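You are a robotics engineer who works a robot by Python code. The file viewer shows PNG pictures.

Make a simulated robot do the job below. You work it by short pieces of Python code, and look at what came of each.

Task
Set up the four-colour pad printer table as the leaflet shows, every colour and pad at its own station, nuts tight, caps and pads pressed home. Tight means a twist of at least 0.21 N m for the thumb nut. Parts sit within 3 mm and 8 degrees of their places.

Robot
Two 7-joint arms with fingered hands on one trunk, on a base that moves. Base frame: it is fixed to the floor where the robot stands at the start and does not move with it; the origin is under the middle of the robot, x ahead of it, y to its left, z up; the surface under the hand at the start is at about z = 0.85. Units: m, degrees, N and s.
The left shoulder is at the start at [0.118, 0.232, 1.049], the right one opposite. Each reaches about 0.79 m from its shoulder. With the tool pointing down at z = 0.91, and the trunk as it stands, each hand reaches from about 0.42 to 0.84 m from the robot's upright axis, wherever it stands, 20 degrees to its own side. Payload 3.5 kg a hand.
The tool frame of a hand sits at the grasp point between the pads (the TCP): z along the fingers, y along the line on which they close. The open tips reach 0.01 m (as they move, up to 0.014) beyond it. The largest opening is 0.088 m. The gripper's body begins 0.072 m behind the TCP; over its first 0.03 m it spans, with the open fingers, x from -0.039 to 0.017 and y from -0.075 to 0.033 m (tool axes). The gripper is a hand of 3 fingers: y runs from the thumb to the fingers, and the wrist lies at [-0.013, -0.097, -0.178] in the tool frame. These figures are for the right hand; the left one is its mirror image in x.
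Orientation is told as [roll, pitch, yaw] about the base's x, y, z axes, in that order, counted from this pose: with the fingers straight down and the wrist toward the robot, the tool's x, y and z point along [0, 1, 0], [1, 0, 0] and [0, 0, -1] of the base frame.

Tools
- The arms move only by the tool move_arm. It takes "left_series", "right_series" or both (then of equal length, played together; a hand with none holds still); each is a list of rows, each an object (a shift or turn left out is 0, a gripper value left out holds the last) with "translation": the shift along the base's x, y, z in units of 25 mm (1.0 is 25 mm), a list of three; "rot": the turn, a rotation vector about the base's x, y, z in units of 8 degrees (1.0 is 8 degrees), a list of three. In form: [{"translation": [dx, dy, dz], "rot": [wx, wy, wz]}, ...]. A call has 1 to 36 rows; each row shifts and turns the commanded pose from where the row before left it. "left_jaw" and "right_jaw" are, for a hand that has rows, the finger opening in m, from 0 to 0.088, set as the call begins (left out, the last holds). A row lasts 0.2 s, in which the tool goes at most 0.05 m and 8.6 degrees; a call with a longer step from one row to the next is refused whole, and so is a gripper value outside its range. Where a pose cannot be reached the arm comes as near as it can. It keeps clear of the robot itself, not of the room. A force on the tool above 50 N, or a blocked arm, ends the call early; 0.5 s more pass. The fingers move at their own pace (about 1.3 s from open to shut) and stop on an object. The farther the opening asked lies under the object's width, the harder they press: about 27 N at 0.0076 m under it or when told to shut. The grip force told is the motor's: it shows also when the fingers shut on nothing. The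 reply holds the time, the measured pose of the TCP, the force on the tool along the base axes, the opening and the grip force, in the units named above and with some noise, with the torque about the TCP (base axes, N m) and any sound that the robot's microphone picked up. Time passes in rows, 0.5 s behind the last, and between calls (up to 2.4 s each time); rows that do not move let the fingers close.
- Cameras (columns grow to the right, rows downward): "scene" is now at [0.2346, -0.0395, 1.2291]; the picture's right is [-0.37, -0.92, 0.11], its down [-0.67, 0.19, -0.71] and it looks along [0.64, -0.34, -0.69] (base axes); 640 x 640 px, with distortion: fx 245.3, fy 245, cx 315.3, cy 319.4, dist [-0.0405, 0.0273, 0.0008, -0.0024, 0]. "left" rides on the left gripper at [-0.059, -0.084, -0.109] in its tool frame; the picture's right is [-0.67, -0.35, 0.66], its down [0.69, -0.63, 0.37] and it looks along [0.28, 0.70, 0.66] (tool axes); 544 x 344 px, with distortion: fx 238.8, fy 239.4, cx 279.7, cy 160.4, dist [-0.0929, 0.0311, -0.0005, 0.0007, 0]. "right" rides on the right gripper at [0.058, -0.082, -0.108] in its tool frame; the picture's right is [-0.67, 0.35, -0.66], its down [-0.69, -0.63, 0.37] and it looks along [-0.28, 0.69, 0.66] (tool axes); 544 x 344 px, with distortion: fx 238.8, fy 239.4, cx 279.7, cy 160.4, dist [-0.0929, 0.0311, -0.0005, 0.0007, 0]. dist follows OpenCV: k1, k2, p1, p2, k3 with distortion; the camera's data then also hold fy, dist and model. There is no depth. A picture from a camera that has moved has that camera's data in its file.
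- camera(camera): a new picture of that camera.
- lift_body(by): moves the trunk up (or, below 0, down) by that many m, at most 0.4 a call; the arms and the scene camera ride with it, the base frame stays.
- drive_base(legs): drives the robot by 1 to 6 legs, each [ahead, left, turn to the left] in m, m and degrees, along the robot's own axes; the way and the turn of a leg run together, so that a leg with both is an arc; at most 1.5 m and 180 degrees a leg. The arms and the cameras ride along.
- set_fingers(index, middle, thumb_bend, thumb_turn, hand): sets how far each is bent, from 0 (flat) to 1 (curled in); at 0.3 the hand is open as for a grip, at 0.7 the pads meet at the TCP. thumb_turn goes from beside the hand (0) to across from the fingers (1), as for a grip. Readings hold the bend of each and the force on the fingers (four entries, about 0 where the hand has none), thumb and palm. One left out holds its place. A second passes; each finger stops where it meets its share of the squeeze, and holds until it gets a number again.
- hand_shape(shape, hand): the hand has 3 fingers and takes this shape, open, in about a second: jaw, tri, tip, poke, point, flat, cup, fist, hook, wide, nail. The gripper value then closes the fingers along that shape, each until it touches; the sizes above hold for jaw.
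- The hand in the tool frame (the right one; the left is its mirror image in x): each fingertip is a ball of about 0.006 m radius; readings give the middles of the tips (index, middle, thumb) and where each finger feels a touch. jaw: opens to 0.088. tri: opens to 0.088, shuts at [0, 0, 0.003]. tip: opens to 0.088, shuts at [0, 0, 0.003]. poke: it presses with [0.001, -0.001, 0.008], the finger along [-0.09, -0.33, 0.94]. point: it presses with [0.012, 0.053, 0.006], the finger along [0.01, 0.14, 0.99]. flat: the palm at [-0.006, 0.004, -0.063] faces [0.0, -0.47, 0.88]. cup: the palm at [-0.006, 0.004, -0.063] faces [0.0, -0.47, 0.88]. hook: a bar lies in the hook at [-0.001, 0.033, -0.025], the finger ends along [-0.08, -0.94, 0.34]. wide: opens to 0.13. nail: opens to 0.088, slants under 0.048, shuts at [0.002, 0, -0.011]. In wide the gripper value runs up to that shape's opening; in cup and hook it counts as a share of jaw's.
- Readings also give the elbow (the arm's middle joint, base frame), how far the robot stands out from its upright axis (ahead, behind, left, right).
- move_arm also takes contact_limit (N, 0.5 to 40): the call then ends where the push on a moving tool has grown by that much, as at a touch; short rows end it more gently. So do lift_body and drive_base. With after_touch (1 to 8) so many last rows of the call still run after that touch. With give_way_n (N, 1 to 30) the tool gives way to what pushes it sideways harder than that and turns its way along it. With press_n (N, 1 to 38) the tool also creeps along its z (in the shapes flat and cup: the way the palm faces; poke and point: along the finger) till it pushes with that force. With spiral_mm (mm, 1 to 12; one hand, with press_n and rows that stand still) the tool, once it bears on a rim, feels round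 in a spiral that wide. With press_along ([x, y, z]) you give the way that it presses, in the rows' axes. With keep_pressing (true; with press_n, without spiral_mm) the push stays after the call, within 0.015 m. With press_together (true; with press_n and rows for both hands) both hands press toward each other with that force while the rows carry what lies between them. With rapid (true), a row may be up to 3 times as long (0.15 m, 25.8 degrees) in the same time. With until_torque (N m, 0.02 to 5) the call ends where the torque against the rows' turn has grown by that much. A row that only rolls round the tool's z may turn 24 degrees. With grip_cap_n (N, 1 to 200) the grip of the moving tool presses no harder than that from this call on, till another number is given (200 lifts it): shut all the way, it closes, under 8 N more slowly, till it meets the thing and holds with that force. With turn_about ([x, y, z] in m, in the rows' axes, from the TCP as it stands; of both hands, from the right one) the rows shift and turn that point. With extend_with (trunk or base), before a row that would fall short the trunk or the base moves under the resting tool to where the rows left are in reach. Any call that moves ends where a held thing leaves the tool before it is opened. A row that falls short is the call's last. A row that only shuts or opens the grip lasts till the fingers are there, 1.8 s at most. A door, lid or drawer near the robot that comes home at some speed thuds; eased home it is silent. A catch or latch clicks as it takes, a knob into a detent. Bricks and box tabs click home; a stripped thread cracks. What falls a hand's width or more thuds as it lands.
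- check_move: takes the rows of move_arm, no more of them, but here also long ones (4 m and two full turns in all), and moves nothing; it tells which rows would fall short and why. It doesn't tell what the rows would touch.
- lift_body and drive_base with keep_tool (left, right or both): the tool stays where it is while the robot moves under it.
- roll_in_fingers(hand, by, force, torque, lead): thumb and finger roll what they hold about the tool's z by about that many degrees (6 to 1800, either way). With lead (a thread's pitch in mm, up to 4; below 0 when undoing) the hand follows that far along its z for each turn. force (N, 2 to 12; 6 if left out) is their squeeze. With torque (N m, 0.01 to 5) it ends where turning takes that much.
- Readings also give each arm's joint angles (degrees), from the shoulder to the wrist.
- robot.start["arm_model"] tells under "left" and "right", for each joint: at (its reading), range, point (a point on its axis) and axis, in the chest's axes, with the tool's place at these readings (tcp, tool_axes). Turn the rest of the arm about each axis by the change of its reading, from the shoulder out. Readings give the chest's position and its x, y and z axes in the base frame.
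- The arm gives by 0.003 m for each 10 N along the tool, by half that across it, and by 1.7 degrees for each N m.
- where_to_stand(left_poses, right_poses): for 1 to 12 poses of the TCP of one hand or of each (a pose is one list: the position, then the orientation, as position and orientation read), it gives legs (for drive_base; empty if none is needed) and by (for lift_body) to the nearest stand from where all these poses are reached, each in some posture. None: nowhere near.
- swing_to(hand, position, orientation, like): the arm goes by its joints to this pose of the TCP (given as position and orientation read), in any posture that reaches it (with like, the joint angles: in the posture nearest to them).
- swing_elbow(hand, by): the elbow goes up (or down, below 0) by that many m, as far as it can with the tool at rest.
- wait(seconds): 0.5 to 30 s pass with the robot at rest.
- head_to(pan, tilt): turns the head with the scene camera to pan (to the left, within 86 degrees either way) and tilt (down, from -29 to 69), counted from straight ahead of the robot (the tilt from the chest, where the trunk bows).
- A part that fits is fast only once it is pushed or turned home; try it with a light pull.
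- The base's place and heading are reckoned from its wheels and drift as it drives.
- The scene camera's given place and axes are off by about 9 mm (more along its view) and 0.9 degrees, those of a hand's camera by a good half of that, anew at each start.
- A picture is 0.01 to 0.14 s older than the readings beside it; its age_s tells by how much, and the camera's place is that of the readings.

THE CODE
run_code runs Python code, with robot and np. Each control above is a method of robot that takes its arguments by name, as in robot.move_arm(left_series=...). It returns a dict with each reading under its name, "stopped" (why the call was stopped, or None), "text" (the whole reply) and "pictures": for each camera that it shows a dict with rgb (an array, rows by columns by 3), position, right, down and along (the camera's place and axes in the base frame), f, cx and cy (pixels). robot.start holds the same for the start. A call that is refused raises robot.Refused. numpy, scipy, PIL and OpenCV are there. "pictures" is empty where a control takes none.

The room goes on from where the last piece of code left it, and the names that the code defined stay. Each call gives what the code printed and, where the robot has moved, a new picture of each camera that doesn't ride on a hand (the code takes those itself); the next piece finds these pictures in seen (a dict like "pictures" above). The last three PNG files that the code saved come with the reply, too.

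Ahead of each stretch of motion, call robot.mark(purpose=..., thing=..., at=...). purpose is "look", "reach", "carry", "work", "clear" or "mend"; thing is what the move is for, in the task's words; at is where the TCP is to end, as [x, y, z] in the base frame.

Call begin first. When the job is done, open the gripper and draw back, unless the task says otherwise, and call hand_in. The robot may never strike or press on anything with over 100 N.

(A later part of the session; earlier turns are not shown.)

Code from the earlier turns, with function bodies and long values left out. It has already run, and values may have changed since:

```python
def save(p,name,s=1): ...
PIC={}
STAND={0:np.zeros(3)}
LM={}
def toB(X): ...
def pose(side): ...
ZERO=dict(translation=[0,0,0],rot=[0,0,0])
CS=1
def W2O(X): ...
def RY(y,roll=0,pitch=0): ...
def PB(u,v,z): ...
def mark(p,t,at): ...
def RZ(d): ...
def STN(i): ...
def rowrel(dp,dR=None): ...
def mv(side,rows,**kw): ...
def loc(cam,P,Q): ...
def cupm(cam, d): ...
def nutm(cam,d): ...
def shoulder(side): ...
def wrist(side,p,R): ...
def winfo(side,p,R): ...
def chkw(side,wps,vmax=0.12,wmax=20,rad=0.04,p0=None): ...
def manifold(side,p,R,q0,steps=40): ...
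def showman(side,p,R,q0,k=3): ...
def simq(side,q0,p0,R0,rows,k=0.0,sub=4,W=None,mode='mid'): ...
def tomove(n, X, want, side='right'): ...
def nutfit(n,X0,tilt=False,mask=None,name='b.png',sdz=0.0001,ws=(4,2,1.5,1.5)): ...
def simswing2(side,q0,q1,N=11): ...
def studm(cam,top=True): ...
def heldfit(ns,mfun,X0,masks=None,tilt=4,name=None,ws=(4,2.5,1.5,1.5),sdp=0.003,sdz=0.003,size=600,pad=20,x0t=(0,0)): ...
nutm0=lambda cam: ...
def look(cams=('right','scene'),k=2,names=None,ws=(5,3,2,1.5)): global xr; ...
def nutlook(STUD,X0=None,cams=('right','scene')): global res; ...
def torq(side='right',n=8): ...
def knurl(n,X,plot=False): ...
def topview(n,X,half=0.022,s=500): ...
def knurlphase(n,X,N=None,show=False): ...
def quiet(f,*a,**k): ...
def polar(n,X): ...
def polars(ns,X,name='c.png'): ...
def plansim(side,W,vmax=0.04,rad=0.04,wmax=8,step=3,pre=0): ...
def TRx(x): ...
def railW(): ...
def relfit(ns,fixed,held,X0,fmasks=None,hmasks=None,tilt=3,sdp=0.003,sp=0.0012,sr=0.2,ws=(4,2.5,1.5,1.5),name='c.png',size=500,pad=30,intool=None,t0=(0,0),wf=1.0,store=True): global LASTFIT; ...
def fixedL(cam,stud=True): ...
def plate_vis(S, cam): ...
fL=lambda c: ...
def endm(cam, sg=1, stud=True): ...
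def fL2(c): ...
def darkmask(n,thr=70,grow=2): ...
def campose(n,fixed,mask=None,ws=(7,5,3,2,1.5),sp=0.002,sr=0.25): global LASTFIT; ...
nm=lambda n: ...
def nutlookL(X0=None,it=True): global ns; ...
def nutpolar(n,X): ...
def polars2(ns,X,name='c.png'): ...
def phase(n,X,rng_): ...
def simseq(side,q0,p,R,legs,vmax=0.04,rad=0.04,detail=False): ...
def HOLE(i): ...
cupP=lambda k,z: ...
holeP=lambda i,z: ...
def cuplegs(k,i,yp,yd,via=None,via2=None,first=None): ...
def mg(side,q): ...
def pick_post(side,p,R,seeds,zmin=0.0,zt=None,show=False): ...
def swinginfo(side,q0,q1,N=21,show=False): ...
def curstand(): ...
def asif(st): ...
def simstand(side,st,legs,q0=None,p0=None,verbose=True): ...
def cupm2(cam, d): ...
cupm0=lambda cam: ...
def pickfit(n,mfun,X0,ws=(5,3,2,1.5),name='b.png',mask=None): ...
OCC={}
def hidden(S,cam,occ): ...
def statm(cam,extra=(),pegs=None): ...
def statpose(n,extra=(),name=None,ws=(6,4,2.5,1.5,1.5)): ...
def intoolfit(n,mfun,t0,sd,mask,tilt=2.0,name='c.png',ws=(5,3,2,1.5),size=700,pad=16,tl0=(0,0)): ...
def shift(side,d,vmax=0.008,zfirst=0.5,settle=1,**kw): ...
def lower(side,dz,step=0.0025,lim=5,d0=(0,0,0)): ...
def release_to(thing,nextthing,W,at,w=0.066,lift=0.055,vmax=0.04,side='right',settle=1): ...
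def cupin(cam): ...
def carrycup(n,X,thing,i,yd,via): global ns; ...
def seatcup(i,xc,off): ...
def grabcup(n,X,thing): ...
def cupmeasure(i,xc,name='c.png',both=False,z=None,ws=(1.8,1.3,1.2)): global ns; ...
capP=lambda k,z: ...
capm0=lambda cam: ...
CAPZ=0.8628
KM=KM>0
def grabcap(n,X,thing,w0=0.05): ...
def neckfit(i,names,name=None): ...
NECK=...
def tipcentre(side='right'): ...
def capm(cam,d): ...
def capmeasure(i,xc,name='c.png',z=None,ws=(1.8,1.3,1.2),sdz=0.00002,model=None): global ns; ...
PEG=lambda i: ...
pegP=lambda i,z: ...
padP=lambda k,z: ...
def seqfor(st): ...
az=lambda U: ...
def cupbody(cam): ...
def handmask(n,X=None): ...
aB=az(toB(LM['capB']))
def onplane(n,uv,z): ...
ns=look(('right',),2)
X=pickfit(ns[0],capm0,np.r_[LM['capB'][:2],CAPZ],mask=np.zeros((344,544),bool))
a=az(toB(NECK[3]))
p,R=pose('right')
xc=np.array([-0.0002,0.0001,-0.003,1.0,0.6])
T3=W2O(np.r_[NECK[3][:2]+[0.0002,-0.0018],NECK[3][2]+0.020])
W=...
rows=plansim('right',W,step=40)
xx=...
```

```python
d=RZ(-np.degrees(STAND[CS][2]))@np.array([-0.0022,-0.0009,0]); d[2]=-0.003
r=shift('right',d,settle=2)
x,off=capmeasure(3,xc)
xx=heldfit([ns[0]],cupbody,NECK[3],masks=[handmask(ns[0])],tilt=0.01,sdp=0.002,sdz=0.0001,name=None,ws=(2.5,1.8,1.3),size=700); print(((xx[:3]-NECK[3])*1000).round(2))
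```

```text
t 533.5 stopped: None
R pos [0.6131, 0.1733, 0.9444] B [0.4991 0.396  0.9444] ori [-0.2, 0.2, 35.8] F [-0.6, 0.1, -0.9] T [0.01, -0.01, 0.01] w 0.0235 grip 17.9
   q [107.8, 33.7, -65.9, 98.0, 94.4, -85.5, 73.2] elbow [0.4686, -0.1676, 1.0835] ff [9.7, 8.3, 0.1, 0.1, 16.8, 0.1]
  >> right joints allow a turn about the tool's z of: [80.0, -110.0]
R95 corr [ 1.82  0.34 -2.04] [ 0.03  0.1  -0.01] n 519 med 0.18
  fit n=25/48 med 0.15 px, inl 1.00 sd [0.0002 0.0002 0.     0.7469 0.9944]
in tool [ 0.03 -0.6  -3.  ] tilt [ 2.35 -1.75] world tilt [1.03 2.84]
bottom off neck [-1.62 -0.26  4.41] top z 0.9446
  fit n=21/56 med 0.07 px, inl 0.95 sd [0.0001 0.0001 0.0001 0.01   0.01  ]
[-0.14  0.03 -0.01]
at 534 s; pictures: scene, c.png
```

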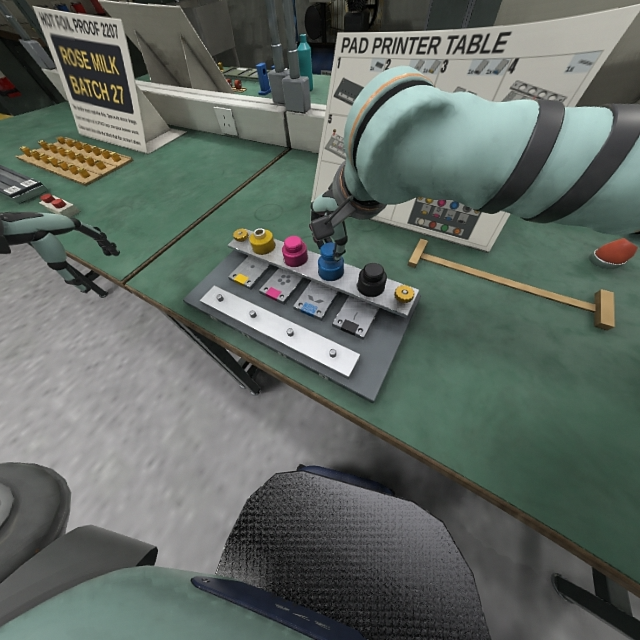

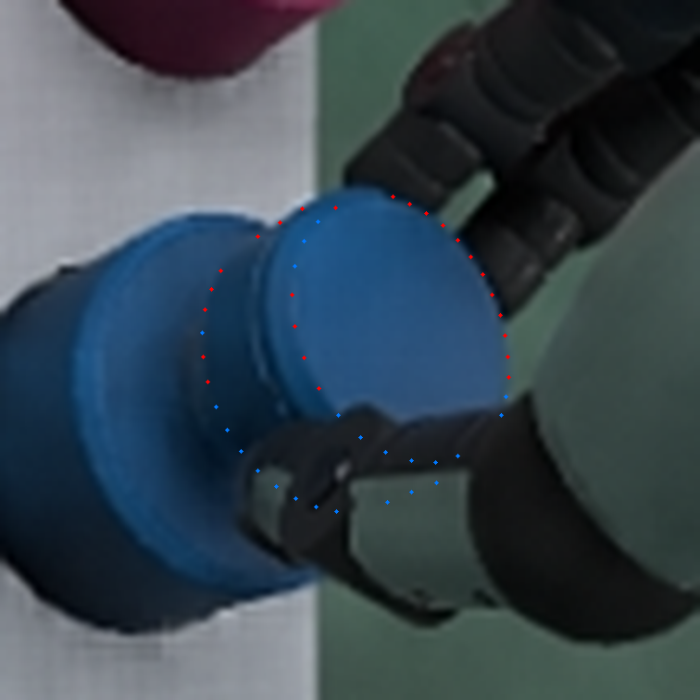

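```python
mark('work','blue cap',pose('right')[0]-[0,0,0.014])
d=RZ(-np.degrees(STAND[CS][2]))@np.array([0.0007,0.0001,0])
r=mv('right',[rowrel(d+[0,0,-0.0005])]+[rowrel([0,0,-0.0015])]*12,contact_limit=6)
x,off=capmeasure(3,xc)
```

```text
t 535.4 stopped: stopped in row 7 (right hand): the force on the tool changed by as much as was asked; the commanded pose now lies on the row's line, as far along as the tool got
R pos [0.6115, 0.1759, 0.9392] B [0.4967 0.3977 0.9392] ori [-0.2, 0.1, 35.8] F [-0.4, -0.7, 0.0] T [0.04, -0.02, 0.0] w 0.0234 grip 17.6
   q [107.4, 33.4, -66.2, 98.1, 93.6, -85.2, 73.4] elbow [0.4682, -0.1695, 1.0792] ff [9.6, 8.6, 0.0, 0.1, 16.9, 0.0]
  >> right joints allow a turn about the tool's z of: [80.0, -110.0]
  >> stopped in row 7 (right hand): the force on the tool changed by as much as was asked; the commanded pose now lies on the row's line, as far along as the tool got
R96 corr [ 0.96 -0.02 -0.98] [0.12 0.2  0.07] n 510 med 0.19
  fit n=24/48 med 0.09 px, inl 0.96 sd [0.0001 0.0001 0.     0.6326 0.7479]
in tool [ 0.   -0.67 -3.  ] tilt [ 2.65 -2.37] world tilt [0.97 3.47]
bottom off neck [-1.78  0.87 -0.75] top z 0.9395
at 536 s; pictures: scene, c.png
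```

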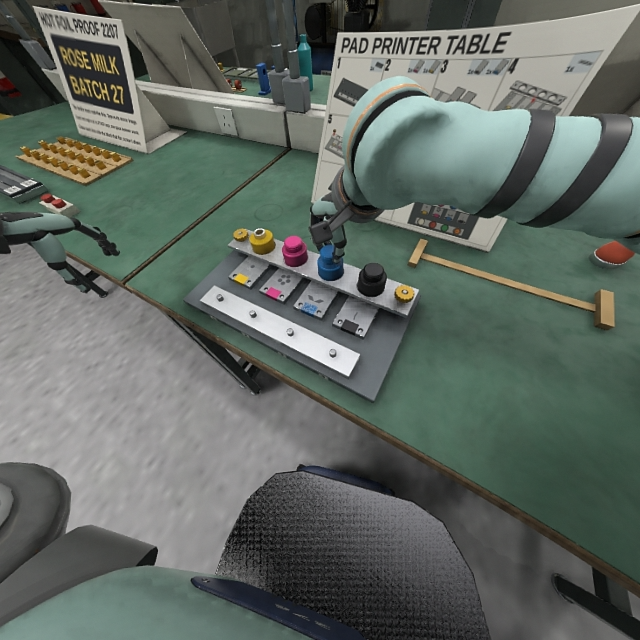

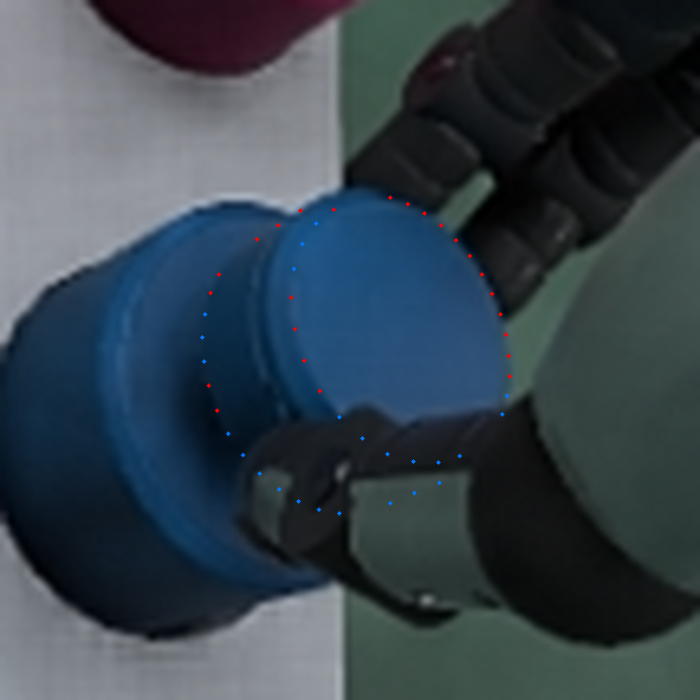

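```python
def nudge(dw,dz=0.0,settle=2):
    d=RZ(-np.degrees(STAND[CS][2]))@np.r_[dw[:2],0]; d[2]=dz
    return mv('right',[rowrel(d)]+[ZERO]*settle)
r=nudge(np.array([0.0013,-0.0007]),0.0005)
x,off=capmeasure(3,xc)
if np.hypot(*off[:2])<0.001:
    r=mv('right',[rowrel([0,0,-0.0015])]*10,contact_limit=6)
    x,off=capmeasure(3,xc)
```

```text
t 536.6 stopped: None
R pos [0.6125, 0.1728, 0.9388] B [0.4988 0.3953 0.9388] ori [-0.2, 0.2, 35.8] F [-0.2, -0.1, 0.0] T [0.01, -0.03, -0.04] w 0.0234 grip 17.8
   q [107.3, 33.4, -66.2, 97.9, 93.6, -85.1, 73.1] elbow [0.47, -0.1715, 1.0778] ff [9.8, 8.2, 0.0, 0.0, 16.9, 0.1]
  >> right joints allow a turn about the tool's z of: [80.0, -110.0]
R97 corr [ 1.3   0.87 -1.97] [0.09 0.2  0.05] n 507 med 0.18
  fit n=24/48 med 0.12 px, inl 1.00 sd [0.0001 0.0001 0.     0.6525 0.8042]
in tool [ 0.13 -0.62 -3.  ] tilt [ 2.83 -2.02] world tilt [1.3  3.29]
bottom off neck [-1.01  0.33 -0.92] top z 0.9393
at 537 s; pictures: scene, c.png
```

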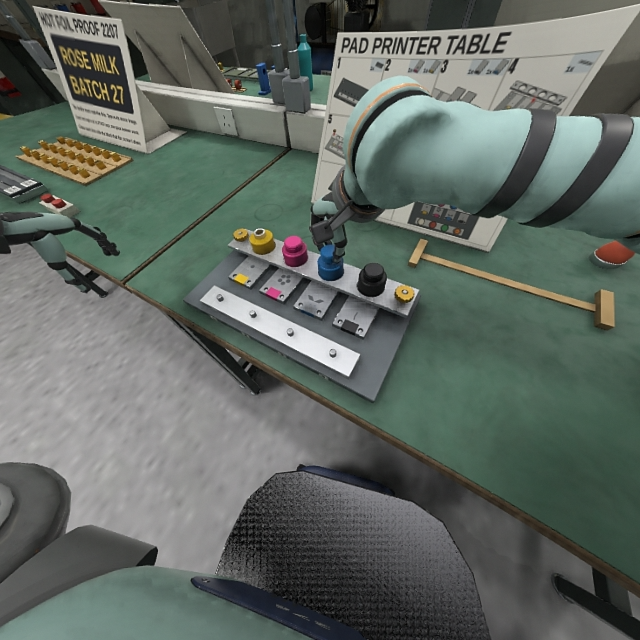

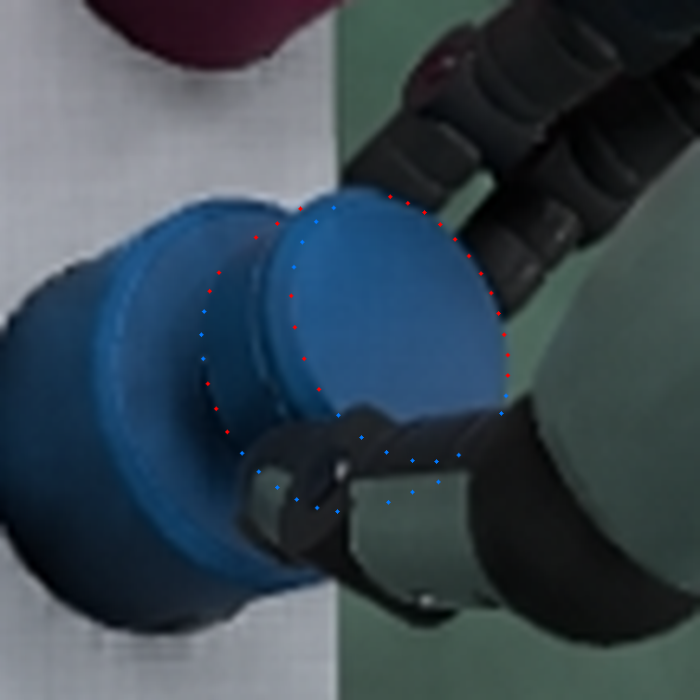

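```python
d=RZ(-np.degrees(STAND[CS][2]))@np.array([0.0006,-0.0001,0])
r=mv('right',[rowrel(d)]+[rowrel([0,0,-0.0015])]*9,contact_limit=9)
x,off=capmeasure(3,xc)
```

```text
t 539.3 stopped: stopped in row 10 (right hand): the force on the tool changed by as much as was asked; the commanded pose now lies on the row's line, as far along as the tool got
R pos [0.613, 0.1726, 0.9317] B [0.4993 0.3953 0.9317] ori [0.0, -0.2, 35.8] F [-0.6, -0.1, 2.8] T [0.05, 0.0, -0.02] w 0.0234 grip 18.0
   q [106.3, 33.5, -66.5, 98.5, 92.0, -84.3, 73.2] elbow [0.4698, -0.1702, 1.0727] ff [9.8, 8.4, 0.0, 0.0, 17.7, 0.0]
  >> right joints allow a turn about the tool's z of: [80.0, -110.0]
  >> heard: snap
  >> stopped in row 10 (right hand): the force on the tool changed by as much as was asked; the commanded pose now lies on the row's line, as far along as the tool got
R98 corr [ 0.75  0.03 -0.82] [0.19 0.27 0.06] n 493 med 0.19
  fit n=27/48 med 0.16 px, inl 0.93 sd [0.0001 0.0001 0.     0.6656 0.7162]
in tool [-0.26 -1.04 -3.  ] tilt [0.61 1.35] world tilt [ 1.33 -0.99]
bottom off neck [-0.8   0.14 -8.43] top z 0.9318
at 539 s; pictures: scene, c.png
```

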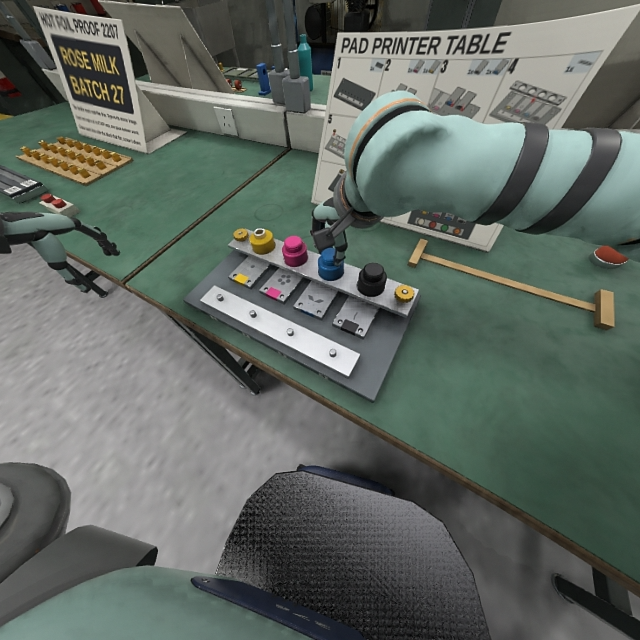

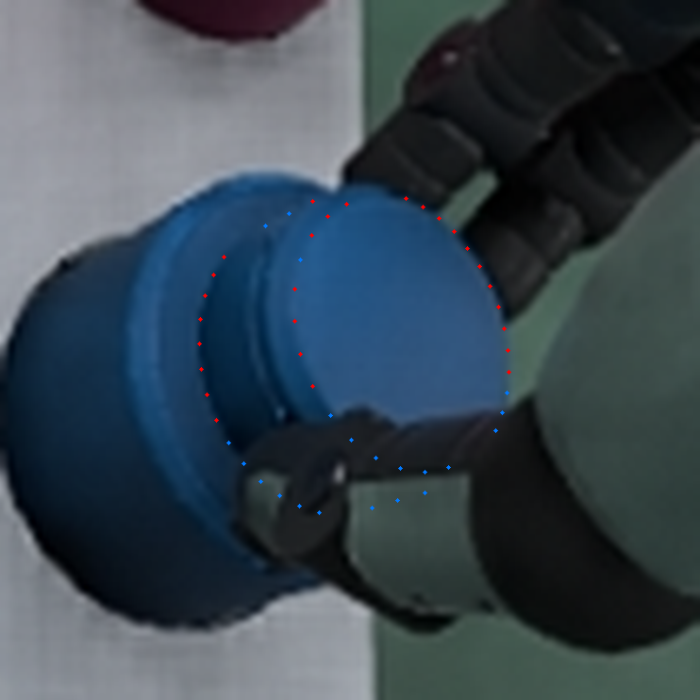

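```python
OCC['cup3']=(OCC['cup3'][0],0.025,0.89,0.934)
aY=az(toB(LM['capY'])); print(aY)
W=[(PB(0.55,0.19,0.985),RY(35)),(PB(0.64,-0.08,0.98),RY(-2)),(capP('capY',0.965),RY(aY+5)),(capP('capY',0.905),RY(aY+5))]
p,R=pose('right'); rows=plansim('right',[(p+[0,0,0.045],None)]+W)
```

```text
-25.420438491607328
21 every row is in reach
   [108.  34. -66.  98.  95. -85.  73.] elb [0.502 0.024 1.083] tcp [0.499 0.395 0.947]
   [109.  50. -65. 110. 101. -90.  82.] elb [ 0.502 -0.054  1.112] tcp [0.521 0.309 0.98 ]
   [106.  70. -63. 122. 105. -92.  87.] elb [ 0.473 -0.157  1.121] tcp [0.551 0.195 0.984]
   [100.  89. -62. 125. 106. -90.  87.] elb [ 0.415 -0.237  1.125] tcp [0.586 0.082 0.983]
   [ 95. 103. -63. 121. 105. -85.  82.] elb [ 0.355 -0.281  1.133] tcp [ 0.623 -0.031  0.981]
   [ 90. 112. -67. 111. 103. -78.  75.] elb [ 0.311 -0.3    1.14 ] tcp [ 0.65  -0.146  0.975]
   [ 86. 117. -73.  99. 101. -69.  68.] elb [ 0.293 -0.306  1.143] tcp [ 0.666 -0.257  0.952]
   [ 82. 116. -78. 101.  94. -60.  71.] elb [ 0.298 -0.306  1.138] tcp [ 0.666 -0.259  0.905]
at 539 s; pictures: scene
```

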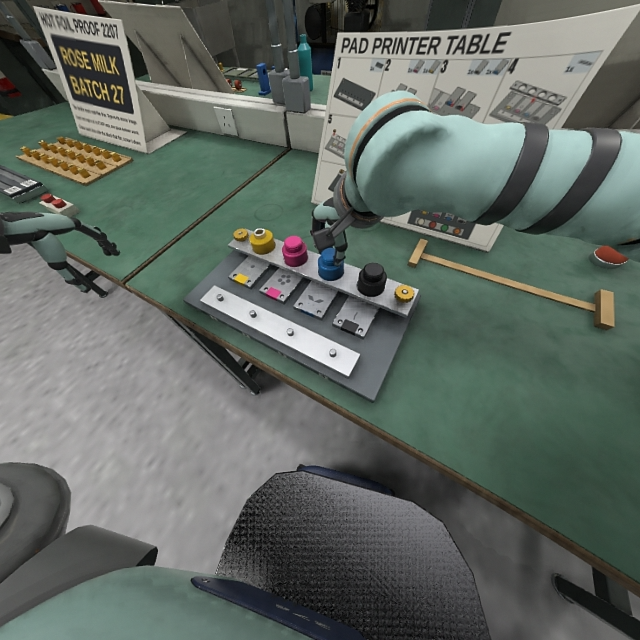

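```python
r=release_to('blue cap','yellow cap',W,capP('capY',0.862),w=0.05,lift=0.045,settle=2)
ns=look(('right',),2); save(PIC[ns[0]]['p'],'a.png',2)
X=pickfit(ns[0],capm0,np.r_[LM['capY'][:2],CAPZ],mask=np.zeros((344,544),bool))
```

```text
21 every row is in reach
   [108.  34. -66.  98.  94. -85.  73.] elb [0.501 0.026 1.082] tcp [0.5   0.397 0.946]
   [ 82. 115. -78. 100.  94. -60.  71.] elb [ 0.297 -0.305  1.138] tcp [ 0.666 -0.259  0.905]
t 546.1 stopped: None
R pos [0.5144, -0.4968, 0.9046] B [ 0.666  -0.2605  0.9046] ori [-0.1, 0.2, -43.7] F [-0.5, -0.8, 0.4] T [0.02, 0.01, 0.01] w 0.0497 grip 0.1
   q [76.9, 115.3, -72.8, 100.3, 94.7, -60.0, 70.9] elbow [0.1526, -0.3981, 1.1392] ff [0.0, 0.0, 0.0, 0.1, 0.0, 0.1]
  >> right joints allow a turn about the tool's z of: [80.0, -60.0]
  fit n=46/48 med 0.28 px, inl 0.80 sd [0.0001 0.0001 0.0001 0.001  0.001 ]
part [ 0.6634 -0.2517  0.8628] in tool [-1.5 -2.3 41. ]
at 546 s; pictures: scene, a.png, b.png
```

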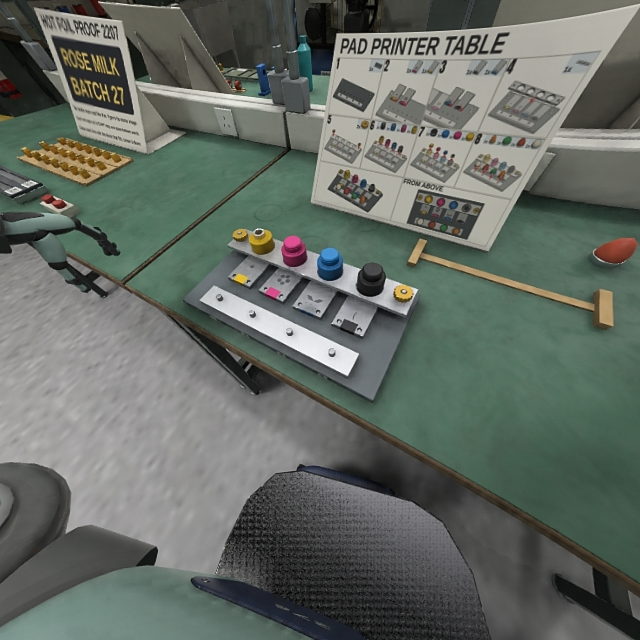

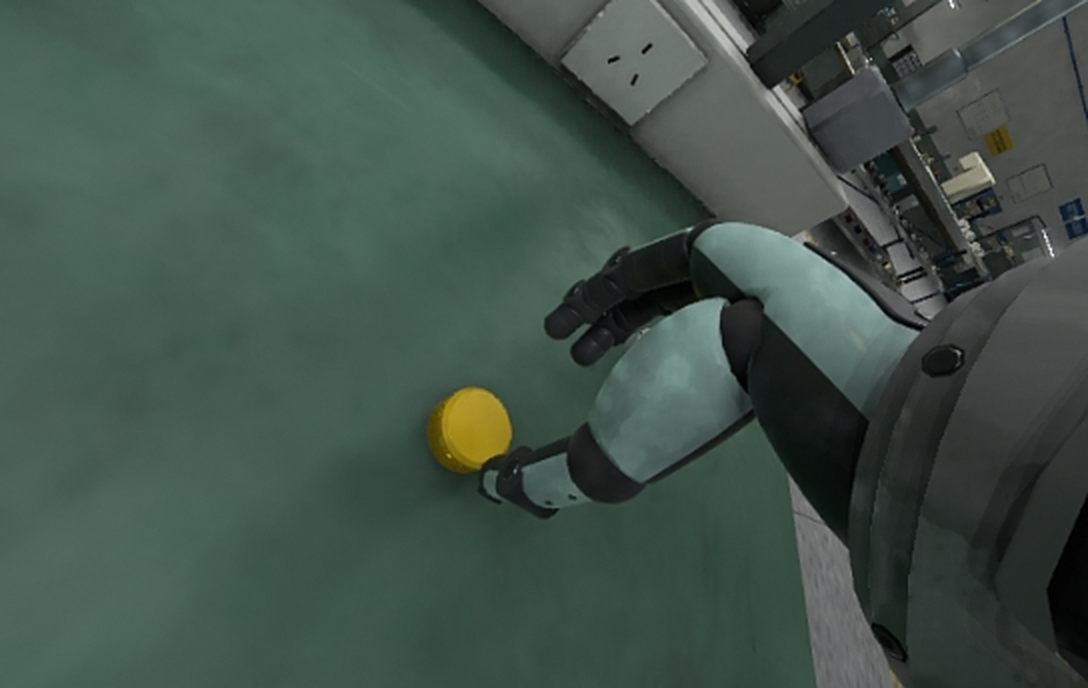

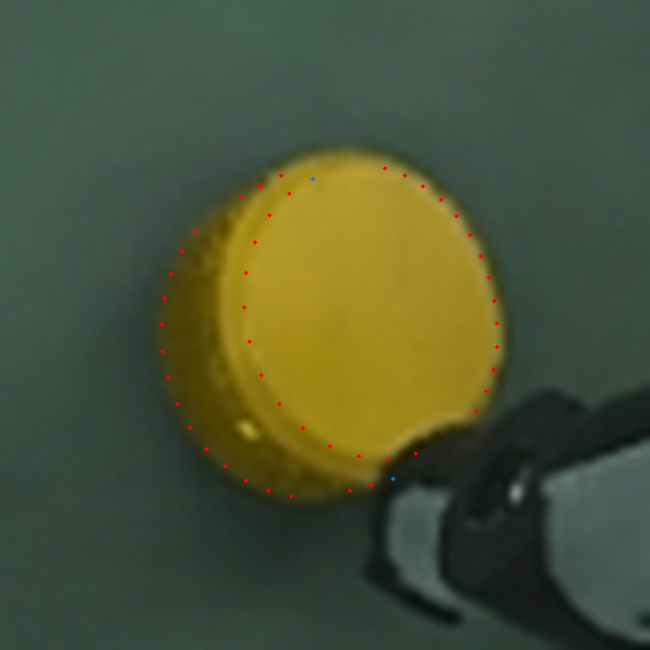

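```python
r,xg=grabcap(ns[0],X,'yellow cap')
xg,P,Q=intoolfit('Z2',capm0,[-0.0003,-0.0001,-0.003],[.002,.002,.00002],KM,name='b.png',tilt=1,ws=(1.8,1.3,1.2))
a=az(toB(NECK[1])); p,R=pose('right')
T1=W2O(np.r_[NECK[1][:2]+[-0.0005,-0.0018],NECK[1][2]+0.020])
W=[(p+[0,0,0.10],RY(aY+5)),(PB(0.63,-0.06,0.98),RY(0)),(PB(0.53,0.21,0.985),RY(38)),(np.r_[T1[:2],0.98],RY(a+3)),(T1,RY(a+3))]
rows=plansim('right',W)
```

```text
[0.5129, -0.4946, 0.8622] [0.6, -0.1, 0.5] None
  fit n=33/48 med 0.15 px, inl 0.97 sd [0.0001 0.0001 0.     0.01   0.01  ]
in tool [-0.82 -0.28 -1.84] tilt [0. 0.] world tilt [ 0.06 -0.12]
[-0.0008 -0.0004  0.0002]
t 548.9 stopped: None
R pos [0.5118, -0.4963, 0.8619] B [ 0.6634 -0.261   0.8619] ori [-0.1, 0.2, -43.7] F [0.3, 0.7, 0.6] T [0.03, 0.02, 0.0] w 0.0224 grip 18.1
   q [72.8, 113.9, -75.6, 101.5, 87.5, -52.9, 74.6] elbow [0.1596, -0.3988, 1.1346] ff [9.5, 7.6, 0.0, 0.0, 16.8, 0.1]
  >> right joints allow a turn about the tool's z of: [80.0, -20.0]
[[0.0072, 0.0183, 0.0038], [-0.0078, 0.0169, 0.0036], [-0.001, -0.0194, 0.0021]] [[0.0062, 0.0148, 0.0039], [-0.0071, 0.0137, 0.0029], [0.0007, -0.0155, 0.0021]]
  fit n=31/48 med 0.26 px, inl 0.68 sd [0.0001 0.0002 0.     0.994  0.8506]
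in tool [ 1.41  0.23 -0.87] tilt [ -0.2  -11.92] world tilt [8.05 8.59]
  fit n=27/48 med 0.12 px, inl 1.00 sd [0.0001 0.0001 0.     0.595  0.7134]
in tool [ 0.33 -1.13 -3.  ] tilt [ 0.83 -0.1 ] world tilt [ 0.79 -0.68]
26 every row is in reach
   [ 74. 115. -74. 101.  90. -55.  73.] elb [ 0.301 -0.306  1.135] tcp [ 0.663 -0.261  0.877]
   [ 81. 117. -65. 103. 103. -72.  70.] elb [ 0.291 -0.306  1.145] tcp [ 0.657 -0.225  0.965]
   [ 85. 110. -59. 115. 104. -81.  79.] elb [ 0.32  -0.298  1.136] tcp [ 0.639 -0.111  0.976]
   [ 91.  99. -56. 123. 106. -89.  85.] elb [ 0.37  -0.275  1.123] tcp [0.607 0.    0.981]
   [ 97.  83. -56. 126. 107. -95.  90.] elb [ 0.433 -0.221  1.112] tcp [0.567 0.109 0.983]
   [104.  64. -59. 121. 105. -97.  90.] elb [ 0.485 -0.132  1.106] tcp [0.533 0.22  0.985]
   [108.  43. -61. 105. 101. -96.  84.] elb [ 0.504 -0.023  1.096] tcp [0.521 0.335 0.983]
   [111.  22. -60.  80.  96. -91.  67.] elb [0.482 0.084 1.086] tcp [0.51  0.451 0.981]
   [116.   2. -58.  47.  94. -81.  44.] elb [0.422 0.177 1.079] tcp [0.5   0.546 0.963]
   [114.   2. -59.  49.  92. -79.  44.] elb [0.424 0.175 1.07 ] tcp [0.5   0.546 0.947]
at 549 s; pictures: scene, a.png, b.png
```

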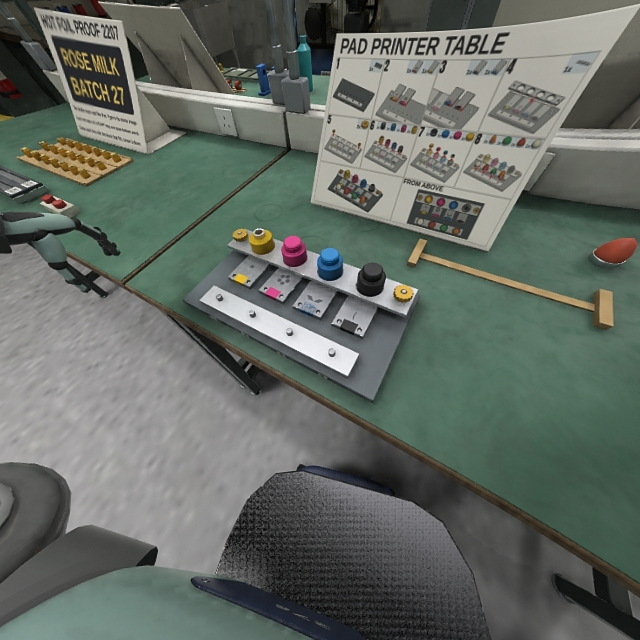

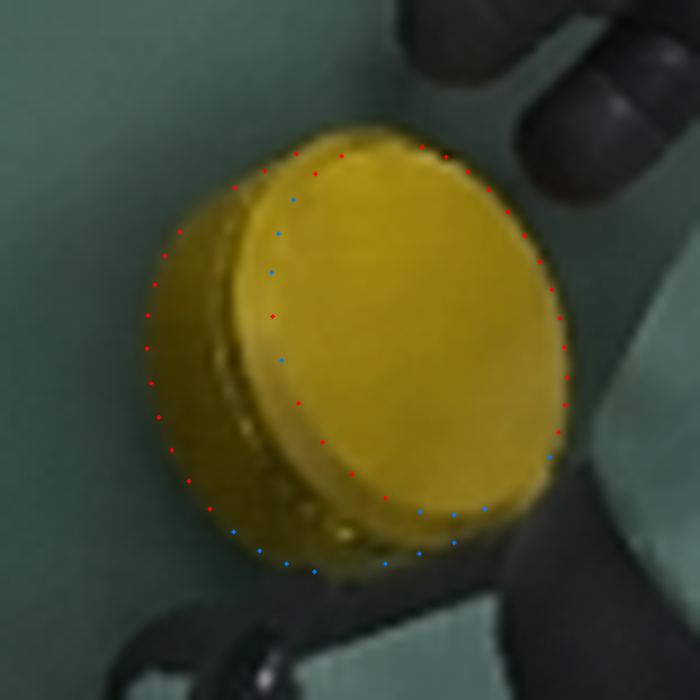

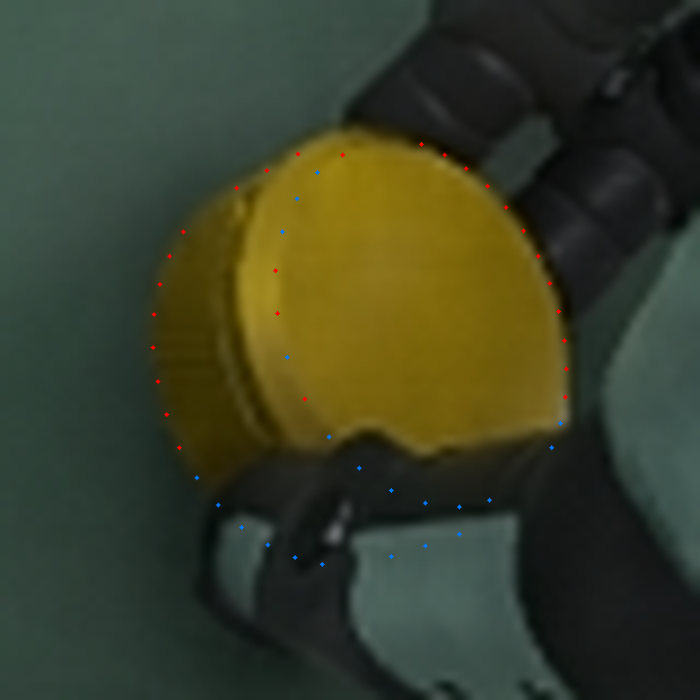

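```python
xc=np.array([0.0003,-0.0010,-0.003,0.9,0.0])
mark('carry','yellow cap',np.r_[T1[:2],0.93])
r=mv('right',rows+[ZERO]*3)
x,off=capmeasure(1,xc)
xx=heldfit([ns[0]],cupbody,NECK[1],masks=[handmask(ns[0])],tilt=0.01,sdp=0.002,sdz=0.0001,name='b.png',ws=(2.5,1.8,1.3),size=700); print(((xx[:3]-NECK[1])*1000).round(2))
```

```text
t 555.5 stopped: None
R pos [0.6723, 0.3117, 0.9483] B [0.5005 0.5465 0.9483] ori [0.2, 0.1, 43.1] F [-0.3, 0.1, -0.6] T [0.0, 0.06, -0.02] w 0.0216 grip 18.1
   q [115.8, 3.0, -61.5, 49.4, 94.9, -77.7, 44.6] elbow [0.4562, -0.007, 1.0787] ff [10.6, 7.8, 0.0, 0.0, 16.7, 0.0]
  >> right joints allow a turn about the tool's z of: [20.0, -20.0]
R100 corr [ 1.01  0.15 -1.35] [0.42 0.23 0.05] n 252 med 0.17
  fit n=28/48 med 0.09 px, inl 1.00 sd [0.0001 0.0001 0.     0.5797 0.5943]
in tool [ 0.5 -0.8 -3. ] tilt [ 1.61 -1.21] world tilt [0.76 1.33]
bottom off neck [-1.36 -0.16  8.68] top z 0.9490
  fit n=22/56 med 0.07 px, inl 0.95 sd [0.0001 0.0001 0.0001 0.01   0.01  ]
[ 0.2  -0.05  0.  ]
at 556 s; pictures: scene, c.png, b.png
```

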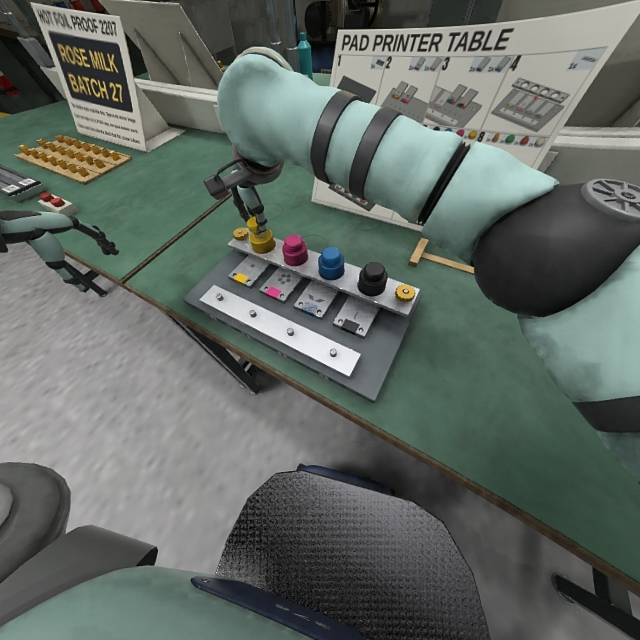

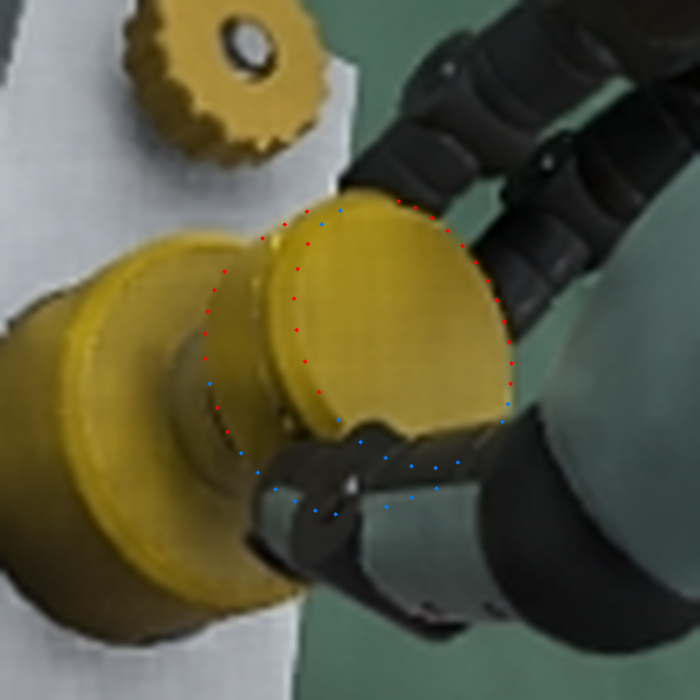

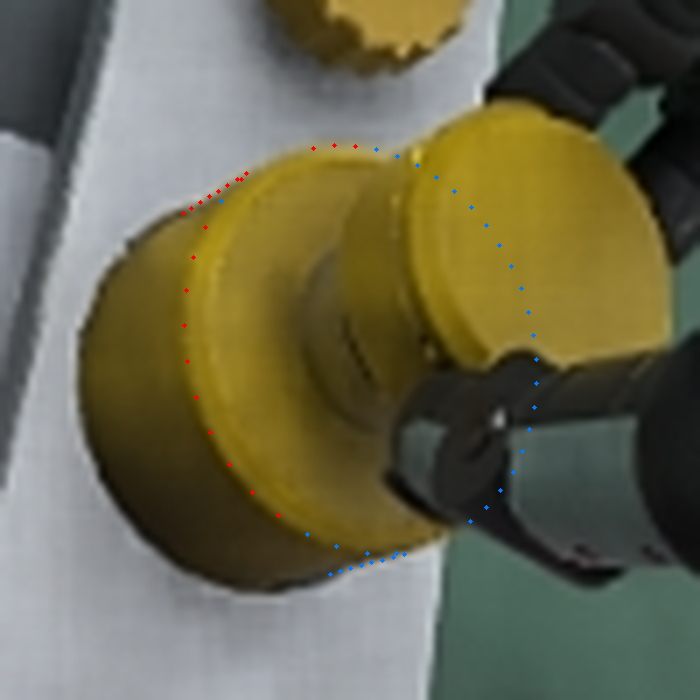

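```python
d=RZ(-np.degrees(STAND[CS][2]))@np.array([0.0011,0.0001,0]); d[2]=-0.005
r=shift('right',d,vmax=0.004,settle=2)
x,off=capmeasure(1,xc)
if np.hypot(off[0]-0.0002,off[1])<0.0009:
    mark('work','yellow cap',pose('right')[0]-[0,0,0.012])
    r=mv('right',[rowrel([0,0,-0.0015])]*12,contact_limit=9)
    x,off=capmeasure(1,xc)
```

```text
t 556.4 stopped: None
R pos [0.674, 0.3139, 0.9424] B [0.5012 0.5492 0.9424] ori [0.3, 0.0, 43.1] F [1.7, 0.1, -0.5] T [0.02, -0.02, 0.03] w 0.0217 grip 18.5
   q [115.3, 2.8, -61.7, 49.2, 94.5, -77.2, 44.3] elbow [0.4586, -0.0061, 1.0742] ff [10.6, 7.8, 0.0, 0.0, 16.8, 0.1]
  >> right joints allow a turn about the tool's z of: [20.0, -20.0]
R101 corr [ 2.54 -2.17 -2.58] [0.67 0.35 0.05] n 244 med 0.17
  fit n=29/48 med 0.16 px, inl 0.97 sd [0.0001 0.0001 0.     0.5798 0.5426]
in tool [ 0.47 -0.92 -3.  ] tilt [ 1.2  -0.87] world tilt [0.83 0.57]
bottom off neck [-0.36  0.23  3.03] top z 0.9433
t 558.4 stopped: stopped in row 7 (right hand): the force on the tool changed by as much as was asked; the commanded pose now lies on the row's line, as far along as the tool got
R pos [0.6735, 0.3129, 0.9376] B [0.5012 0.548  0.9376] ori [0.3, 0.0, 43.1] F [1.0, 0.6, -0.1] T [0.01, 0.01, 0.01] w 0.0223 grip 18.6
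   q [114.7, 2.9, -61.9, 49.7, 93.8, -76.8, 44.5] elbow [0.4581, -0.0042, 1.0733] ff [11.6, 8.9, 0.0, 0.0, 17.6, 0.0]
  >> right joints allow a turn about the tool's z of: [20.0, -20.0]
  >> stopped in row 7 (right hand): the force on the tool changed by as much as was asked; the commanded pose now lies on the row's line, as far along as the tool got
R102 corr [ 2.51 -1.71 -1.75] [0.92 0.44 0.16] n 239 med 0.17
  fit n=29/48 med 0.15 px, inl 0.93 sd [0.0001 0.0001 0.     0.5747 0.625 ]
in tool [ 1.22 -1.58 -3.  ] tilt [ 0.21 -3.06] world tilt [-1.38  1.32]
bottom off neck [-0.03 -0.26 -3.08] top z 0.9372
at 558 s; pictures: scene, c.png
```

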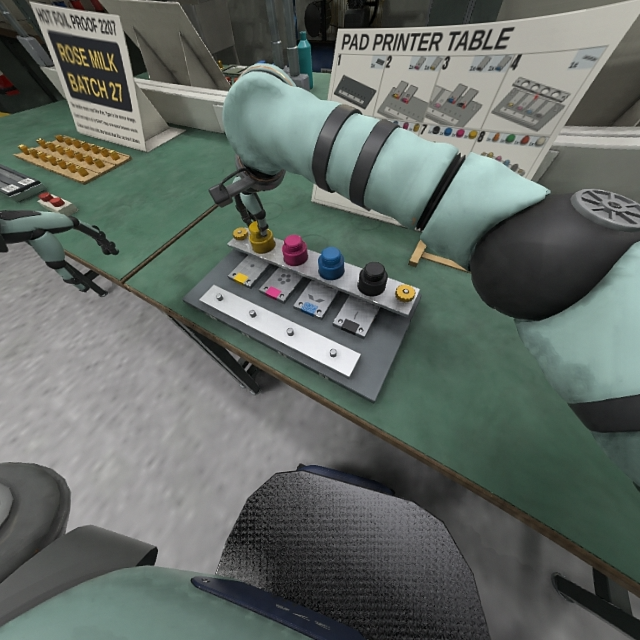

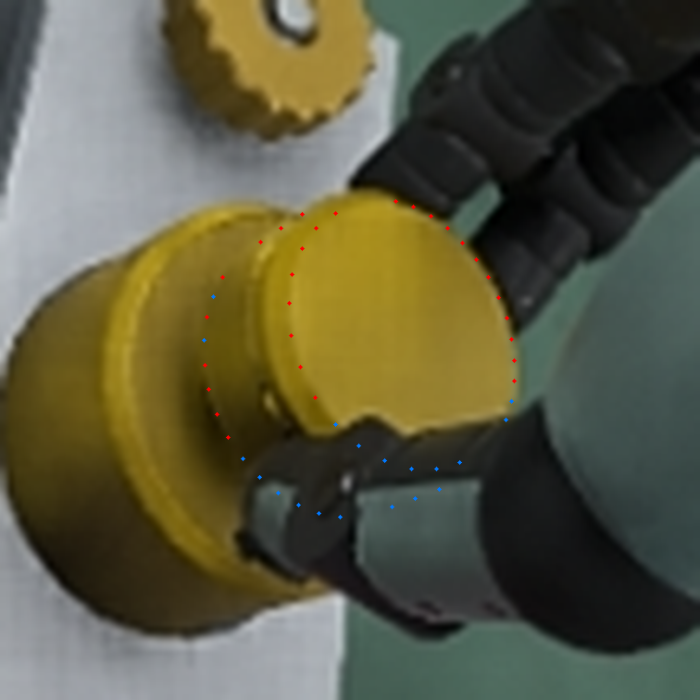

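```python
for n in ('R100','R101','R102'):
    print(n)
    xx=heldfit([n],cupbody,NECK[1],masks=[handmask(n)],tilt=0.01,sdp=0.002,sdz=0.0001,name='b.png',ws=(2.5,1.8,1.3),size=700); print('cup',((xx[:3]-NECK[1])*1000).round(2))
    x,P,Q=intoolfit(n,capm0,[0.0005,-0.0009,-0.003],[.002,.002,.002],KM,name='c.png',tl0=(1,-1),ws=(1.8,1.3,1.2),pad=30)
    print('   bottom-cup',((P+Q@[0,0,-0.0132]-xx[:3])*1000).round(2))
for n,i in (('R90',4),('R91',4),('R92',4),('R95',3),('R96',3),('R97',3),('R98',3)):
    print(n)
    xx=heldfit([n],cupbody,NECK[i],masks=[handmask(n)],tilt=0.01,sdp=0.002,sdz=0.0001,name=None,ws=(2.5,1.8,1.3),size=700); print('cup',((xx[:3]-NECK[i])*1000).round(2))
    x,P,Q=intoolfit(n,capm0,[0.000,-0.0002,-0.003],[.002,.002,.002],KM,name=None,tl0=(1,-1),ws=(1.8,1.3,1.2),pad=30)
    print('   bottom-cup',((P+Q@[0,0,-0.0132]-xx[:3])*1000).round(2))
print(r['right_fingertips'],r['right_touch'])
```

```text
R100
  fit n=22/56 med 0.07 px, inl 0.95 sd [0.0001 0.0001 0.0001 0.01   0.01  ]
cup [ 0.2  -0.05  0.  ]
  fit n=27/48 med 0.08 px, inl 1.00 sd [0.0002 0.0004 0.0005 0.5847 0.6214]
in tool [ 0.68 -1.03 -3.32] tilt [ 2.17 -1.65] world tilt [0.87 2.03]
   bottom-cup [-1.87 -0.31  9.  ]
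R101
  fit n=22/56 med 0.21 px, inl 0.86 sd [0.0001 0.0001 0.0001 0.01   0.01  ]
cup [ 0.02 -0.12  0.  ]
  fit n=30/48 med 0.09 px, inl 0.97 sd [0.0002 0.0004 0.0005 0.5933 0.4806]
in tool [ 0.79 -1.66 -3.91] tilt [ 1.67 -0.75] world tilt [1.25 0.81]
   bottom-cup [-1.22  0.    3.94]
R102
  fit n=21/56 med 0.12 px, inl 0.90 sd [0.0001 0.0001 0.0001 0.01   0.01  ]
cup [ 0.07 -0.34  0.01]
  fit n=28/48 med 0.12 px, inl 0.93 sd [0.0002 0.0005 0.0006 0.5982 0.5542]
in tool [ 1.95 -2.99 -4.84] tilt [ 1.3 -3. ] world tilt [-0.56  2.04]
   bottom-cup [-1.79 -0.57 -1.24]
R90
  fit n=22/56 med 0.17 px, inl 0.82 sd [0.0001 0.0001 0.0001 0.01   0.01  ]
cup [ 1.03  0.39 -0.01]
  fit n=26/48 med 0.21 px, inl 0.92 sd [0.0003 0.0007 0.0008 0.613  1.1485]
in tool [ 0.22 -0.55 -3.8 ] tilt [1.42 2.05] world tilt [ 2.38 -1.07]
   bottom-cup [-1.89 -0.25  9.51]
R91
  fit n=21/56 med 0.13 px, inl 0.86 sd [0.0001 0.0001 0.0001 0.01   0.01  ]
cup [ 1.12  0.13 -0.  ]
  fit n=22/48 med 0.16 px, inl 0.82 sd [0.0002 0.0006 0.0007 0.7383 0.9218]
in tool [ 0.42  0.68 -3.06] tilt [ 3.12 -1.49] world tilt [2.03 2.82]
   bottom-cup [-0.22  0.52  2.05]
R92
  fit n=18/56 med 0.18 px, inl 0.78 sd [0.0001 0.0001 0.0001 0.01   0.01  ]
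cup [ 1.69 -0.1  -0.  ]
  fit n=26/48 med 0.12 px, inl 1.00 sd [0.0002 0.0005 0.0006 0.6829 0.7437]
in tool [ 0.01 -1.39 -4.58] tilt [1.85 1.26] world tilt [ 2.25 -0.25]
   bottom-cup [-3.76 -0.7  -6.02]
R95
  fit n=21/56 med 0.07 px, inl 0.95 sd [0.0001 0.0001 0.0001 0.01   0.01  ]
cup [-0.14  0.03 -0.01]
  fit n=25/48 med 0.12 px, inl 0.96 sd [0.0002 0.0006 0.0007 0.7389 0.8879]
in tool [-0.05 -0.29 -2.65] tilt [ 2.33 -2.08] world tilt [0.81 3.09]
   bottom-cup [-1.14 -0.23  4.06]
R96
  fit n=20/56 med 0.12 px, inl 1.00 sd [0.0001 0.0001 0.0001 0.01   0.01  ]
cup [-0.26  0.87  0.01]
  fit n=24/48 med 0.10 px, inl 0.96 sd [0.0002 0.0005 0.0006 0.6601 0.7295]
in tool [ 0.16 -0.98 -3.4 ] tilt [ 2.93 -2.42] world tilt [1.16 3.67]
   bottom-cup [-1.9  -0.1  -0.35]
R97
  fit n=21/56 med 0.12 px, inl 1.00 sd [0.0001 0.0001 0.0001 0.01   0.01  ]
cup [ 0.05  0.67 -0.01]
  fit n=24/48 med 0.13 px, inl 1.00 sd [0.0002 0.0005 0.0006 0.7165 0.7617]
in tool [ 0.04 -0.37 -2.7 ] tilt [ 2.71 -2.14] world tilt [1.14 3.32]
   bottom-cup [-0.77 -0.27 -1.22]
R98
  fit n=20/56 med 0.10 px, inl 0.95 sd [0.0001 0.0001 0.0001 0.01   0.01  ]
cup [0.48 0.15 0.  ]
  fit n=28/48 med 0.13 px, inl 1.00 sd [0.0002 0.0005 0.0006 0.7265 0.8747]
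in tool [-0.15 -0.83 -2.94] tilt [1.29 0.33] world tilt [1.27 0.23]
   bottom-cup [-1.16 -0.09 -8.5 ]
[[0.0081, 0.0172, 0.0038], [-0.0075, 0.0163, 0.0019], [0.0, -0.0202, 0.0016]] [[0.0073, 0.0142, 0.003], [-0.0051, 0.0129, 0.0036], [0.0014, -0.0164, 0.0025]]
at 558 s; pictures: b.png, c.png
```

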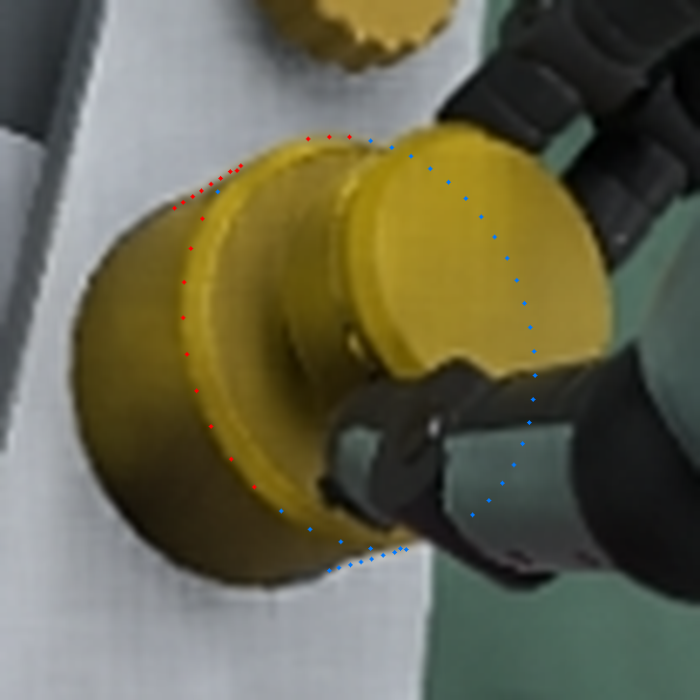

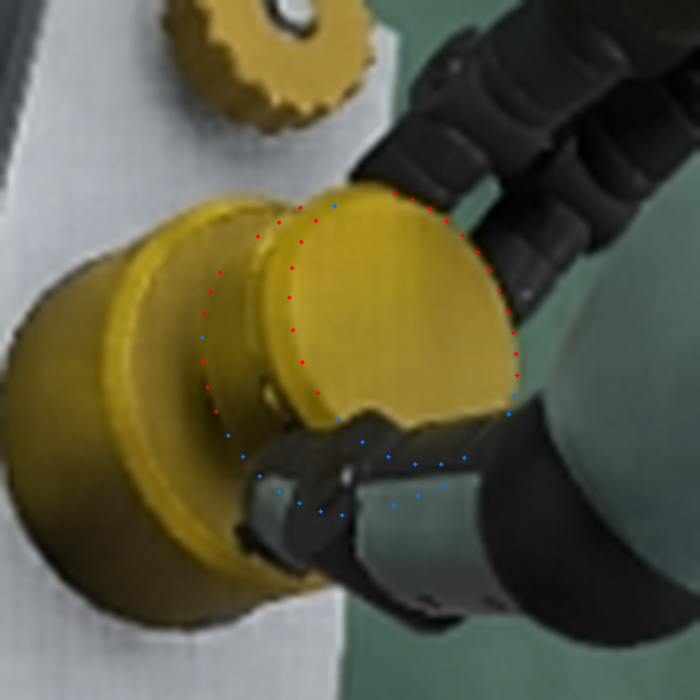

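```python
r=mv('right',[ZERO]*4,press_n=13,spiral_mm=2)
print(r['text'][-600:])
x,off=capmeasure(1,xc)
```

```text
t 560.6 stopped: stopped in row 4 (right hand): it sank and bears again, or is held from two sides; the commanded pose is now the measured one
R pos [0.6737, 0.313, 0.9304] B [0.5013 0.5482 0.9304] ori [0.3, -0.1, 43.1] F [0.1, 0.1, 3.5] T [0.03, -0.01, 0.0] w 0.0226 grip 17.7
   q [113.8, 2.5, -62.1, 49.5, 92.9, -76.0, 44.1] elbow [0.4576, -0.006, 1.0681] ff [11.7, 8.8, 0.0, 0.0, 18.2, 0.0]
  >> right joints allow a turn about the tool's z of: [20.0, -30.0]
  >> the right tool went since the first touch: [0.0006, 0.0002, -0.0002]
  >> heard: snap
  >> stopped in row 4 (right hand): it sank and bears again, or is held from two sides; the commanded pose is now the measured one
right_elbow: [0.4576, -0.006, 1.0681]
right joints allow a turn about the tool's z of: [20.0, -30.0]
the right tool went since the first touch: [0.0006, 0.0002, -0.0002]
trunk travel left (down, up): [-0.127, 0.328]
robot x, y, heading: [0.0824, 0.137, -6.6]
stands out: [0.609, 0.264, 0.539, 0.311]
chest position: [0.1407, 0.1312, 1.0408]
chest axes: [[0.9532, -0.1084, -0.2822], [0.1125, 0.9937, -0.0018], [0.2806, -0.03, 0.9594]]
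head pan, tilt: [15.0, 42.0]
heard: snap
stopped in row 4 (right hand): it sank and bears again, or is held from two sides; the commanded pose is now the measured one
R103 corr [ 2.39 -1.3  -1.69] [0.79 0.24 0.16] n 242 med 0.17
  fit n=29/48 med 0.19 px, inl 0.97 sd [0.0001 0.0002 0.     0.7087 0.7108]
in tool [ 0.51 -1.05 -3.  ] tilt [ 0.68 -0.81] world tilt [0.49 0.06]
bottom off neck [  0.58  -0.15 -10.29] top z 0.9300
at 561 s; pictures: scene, c.png
```

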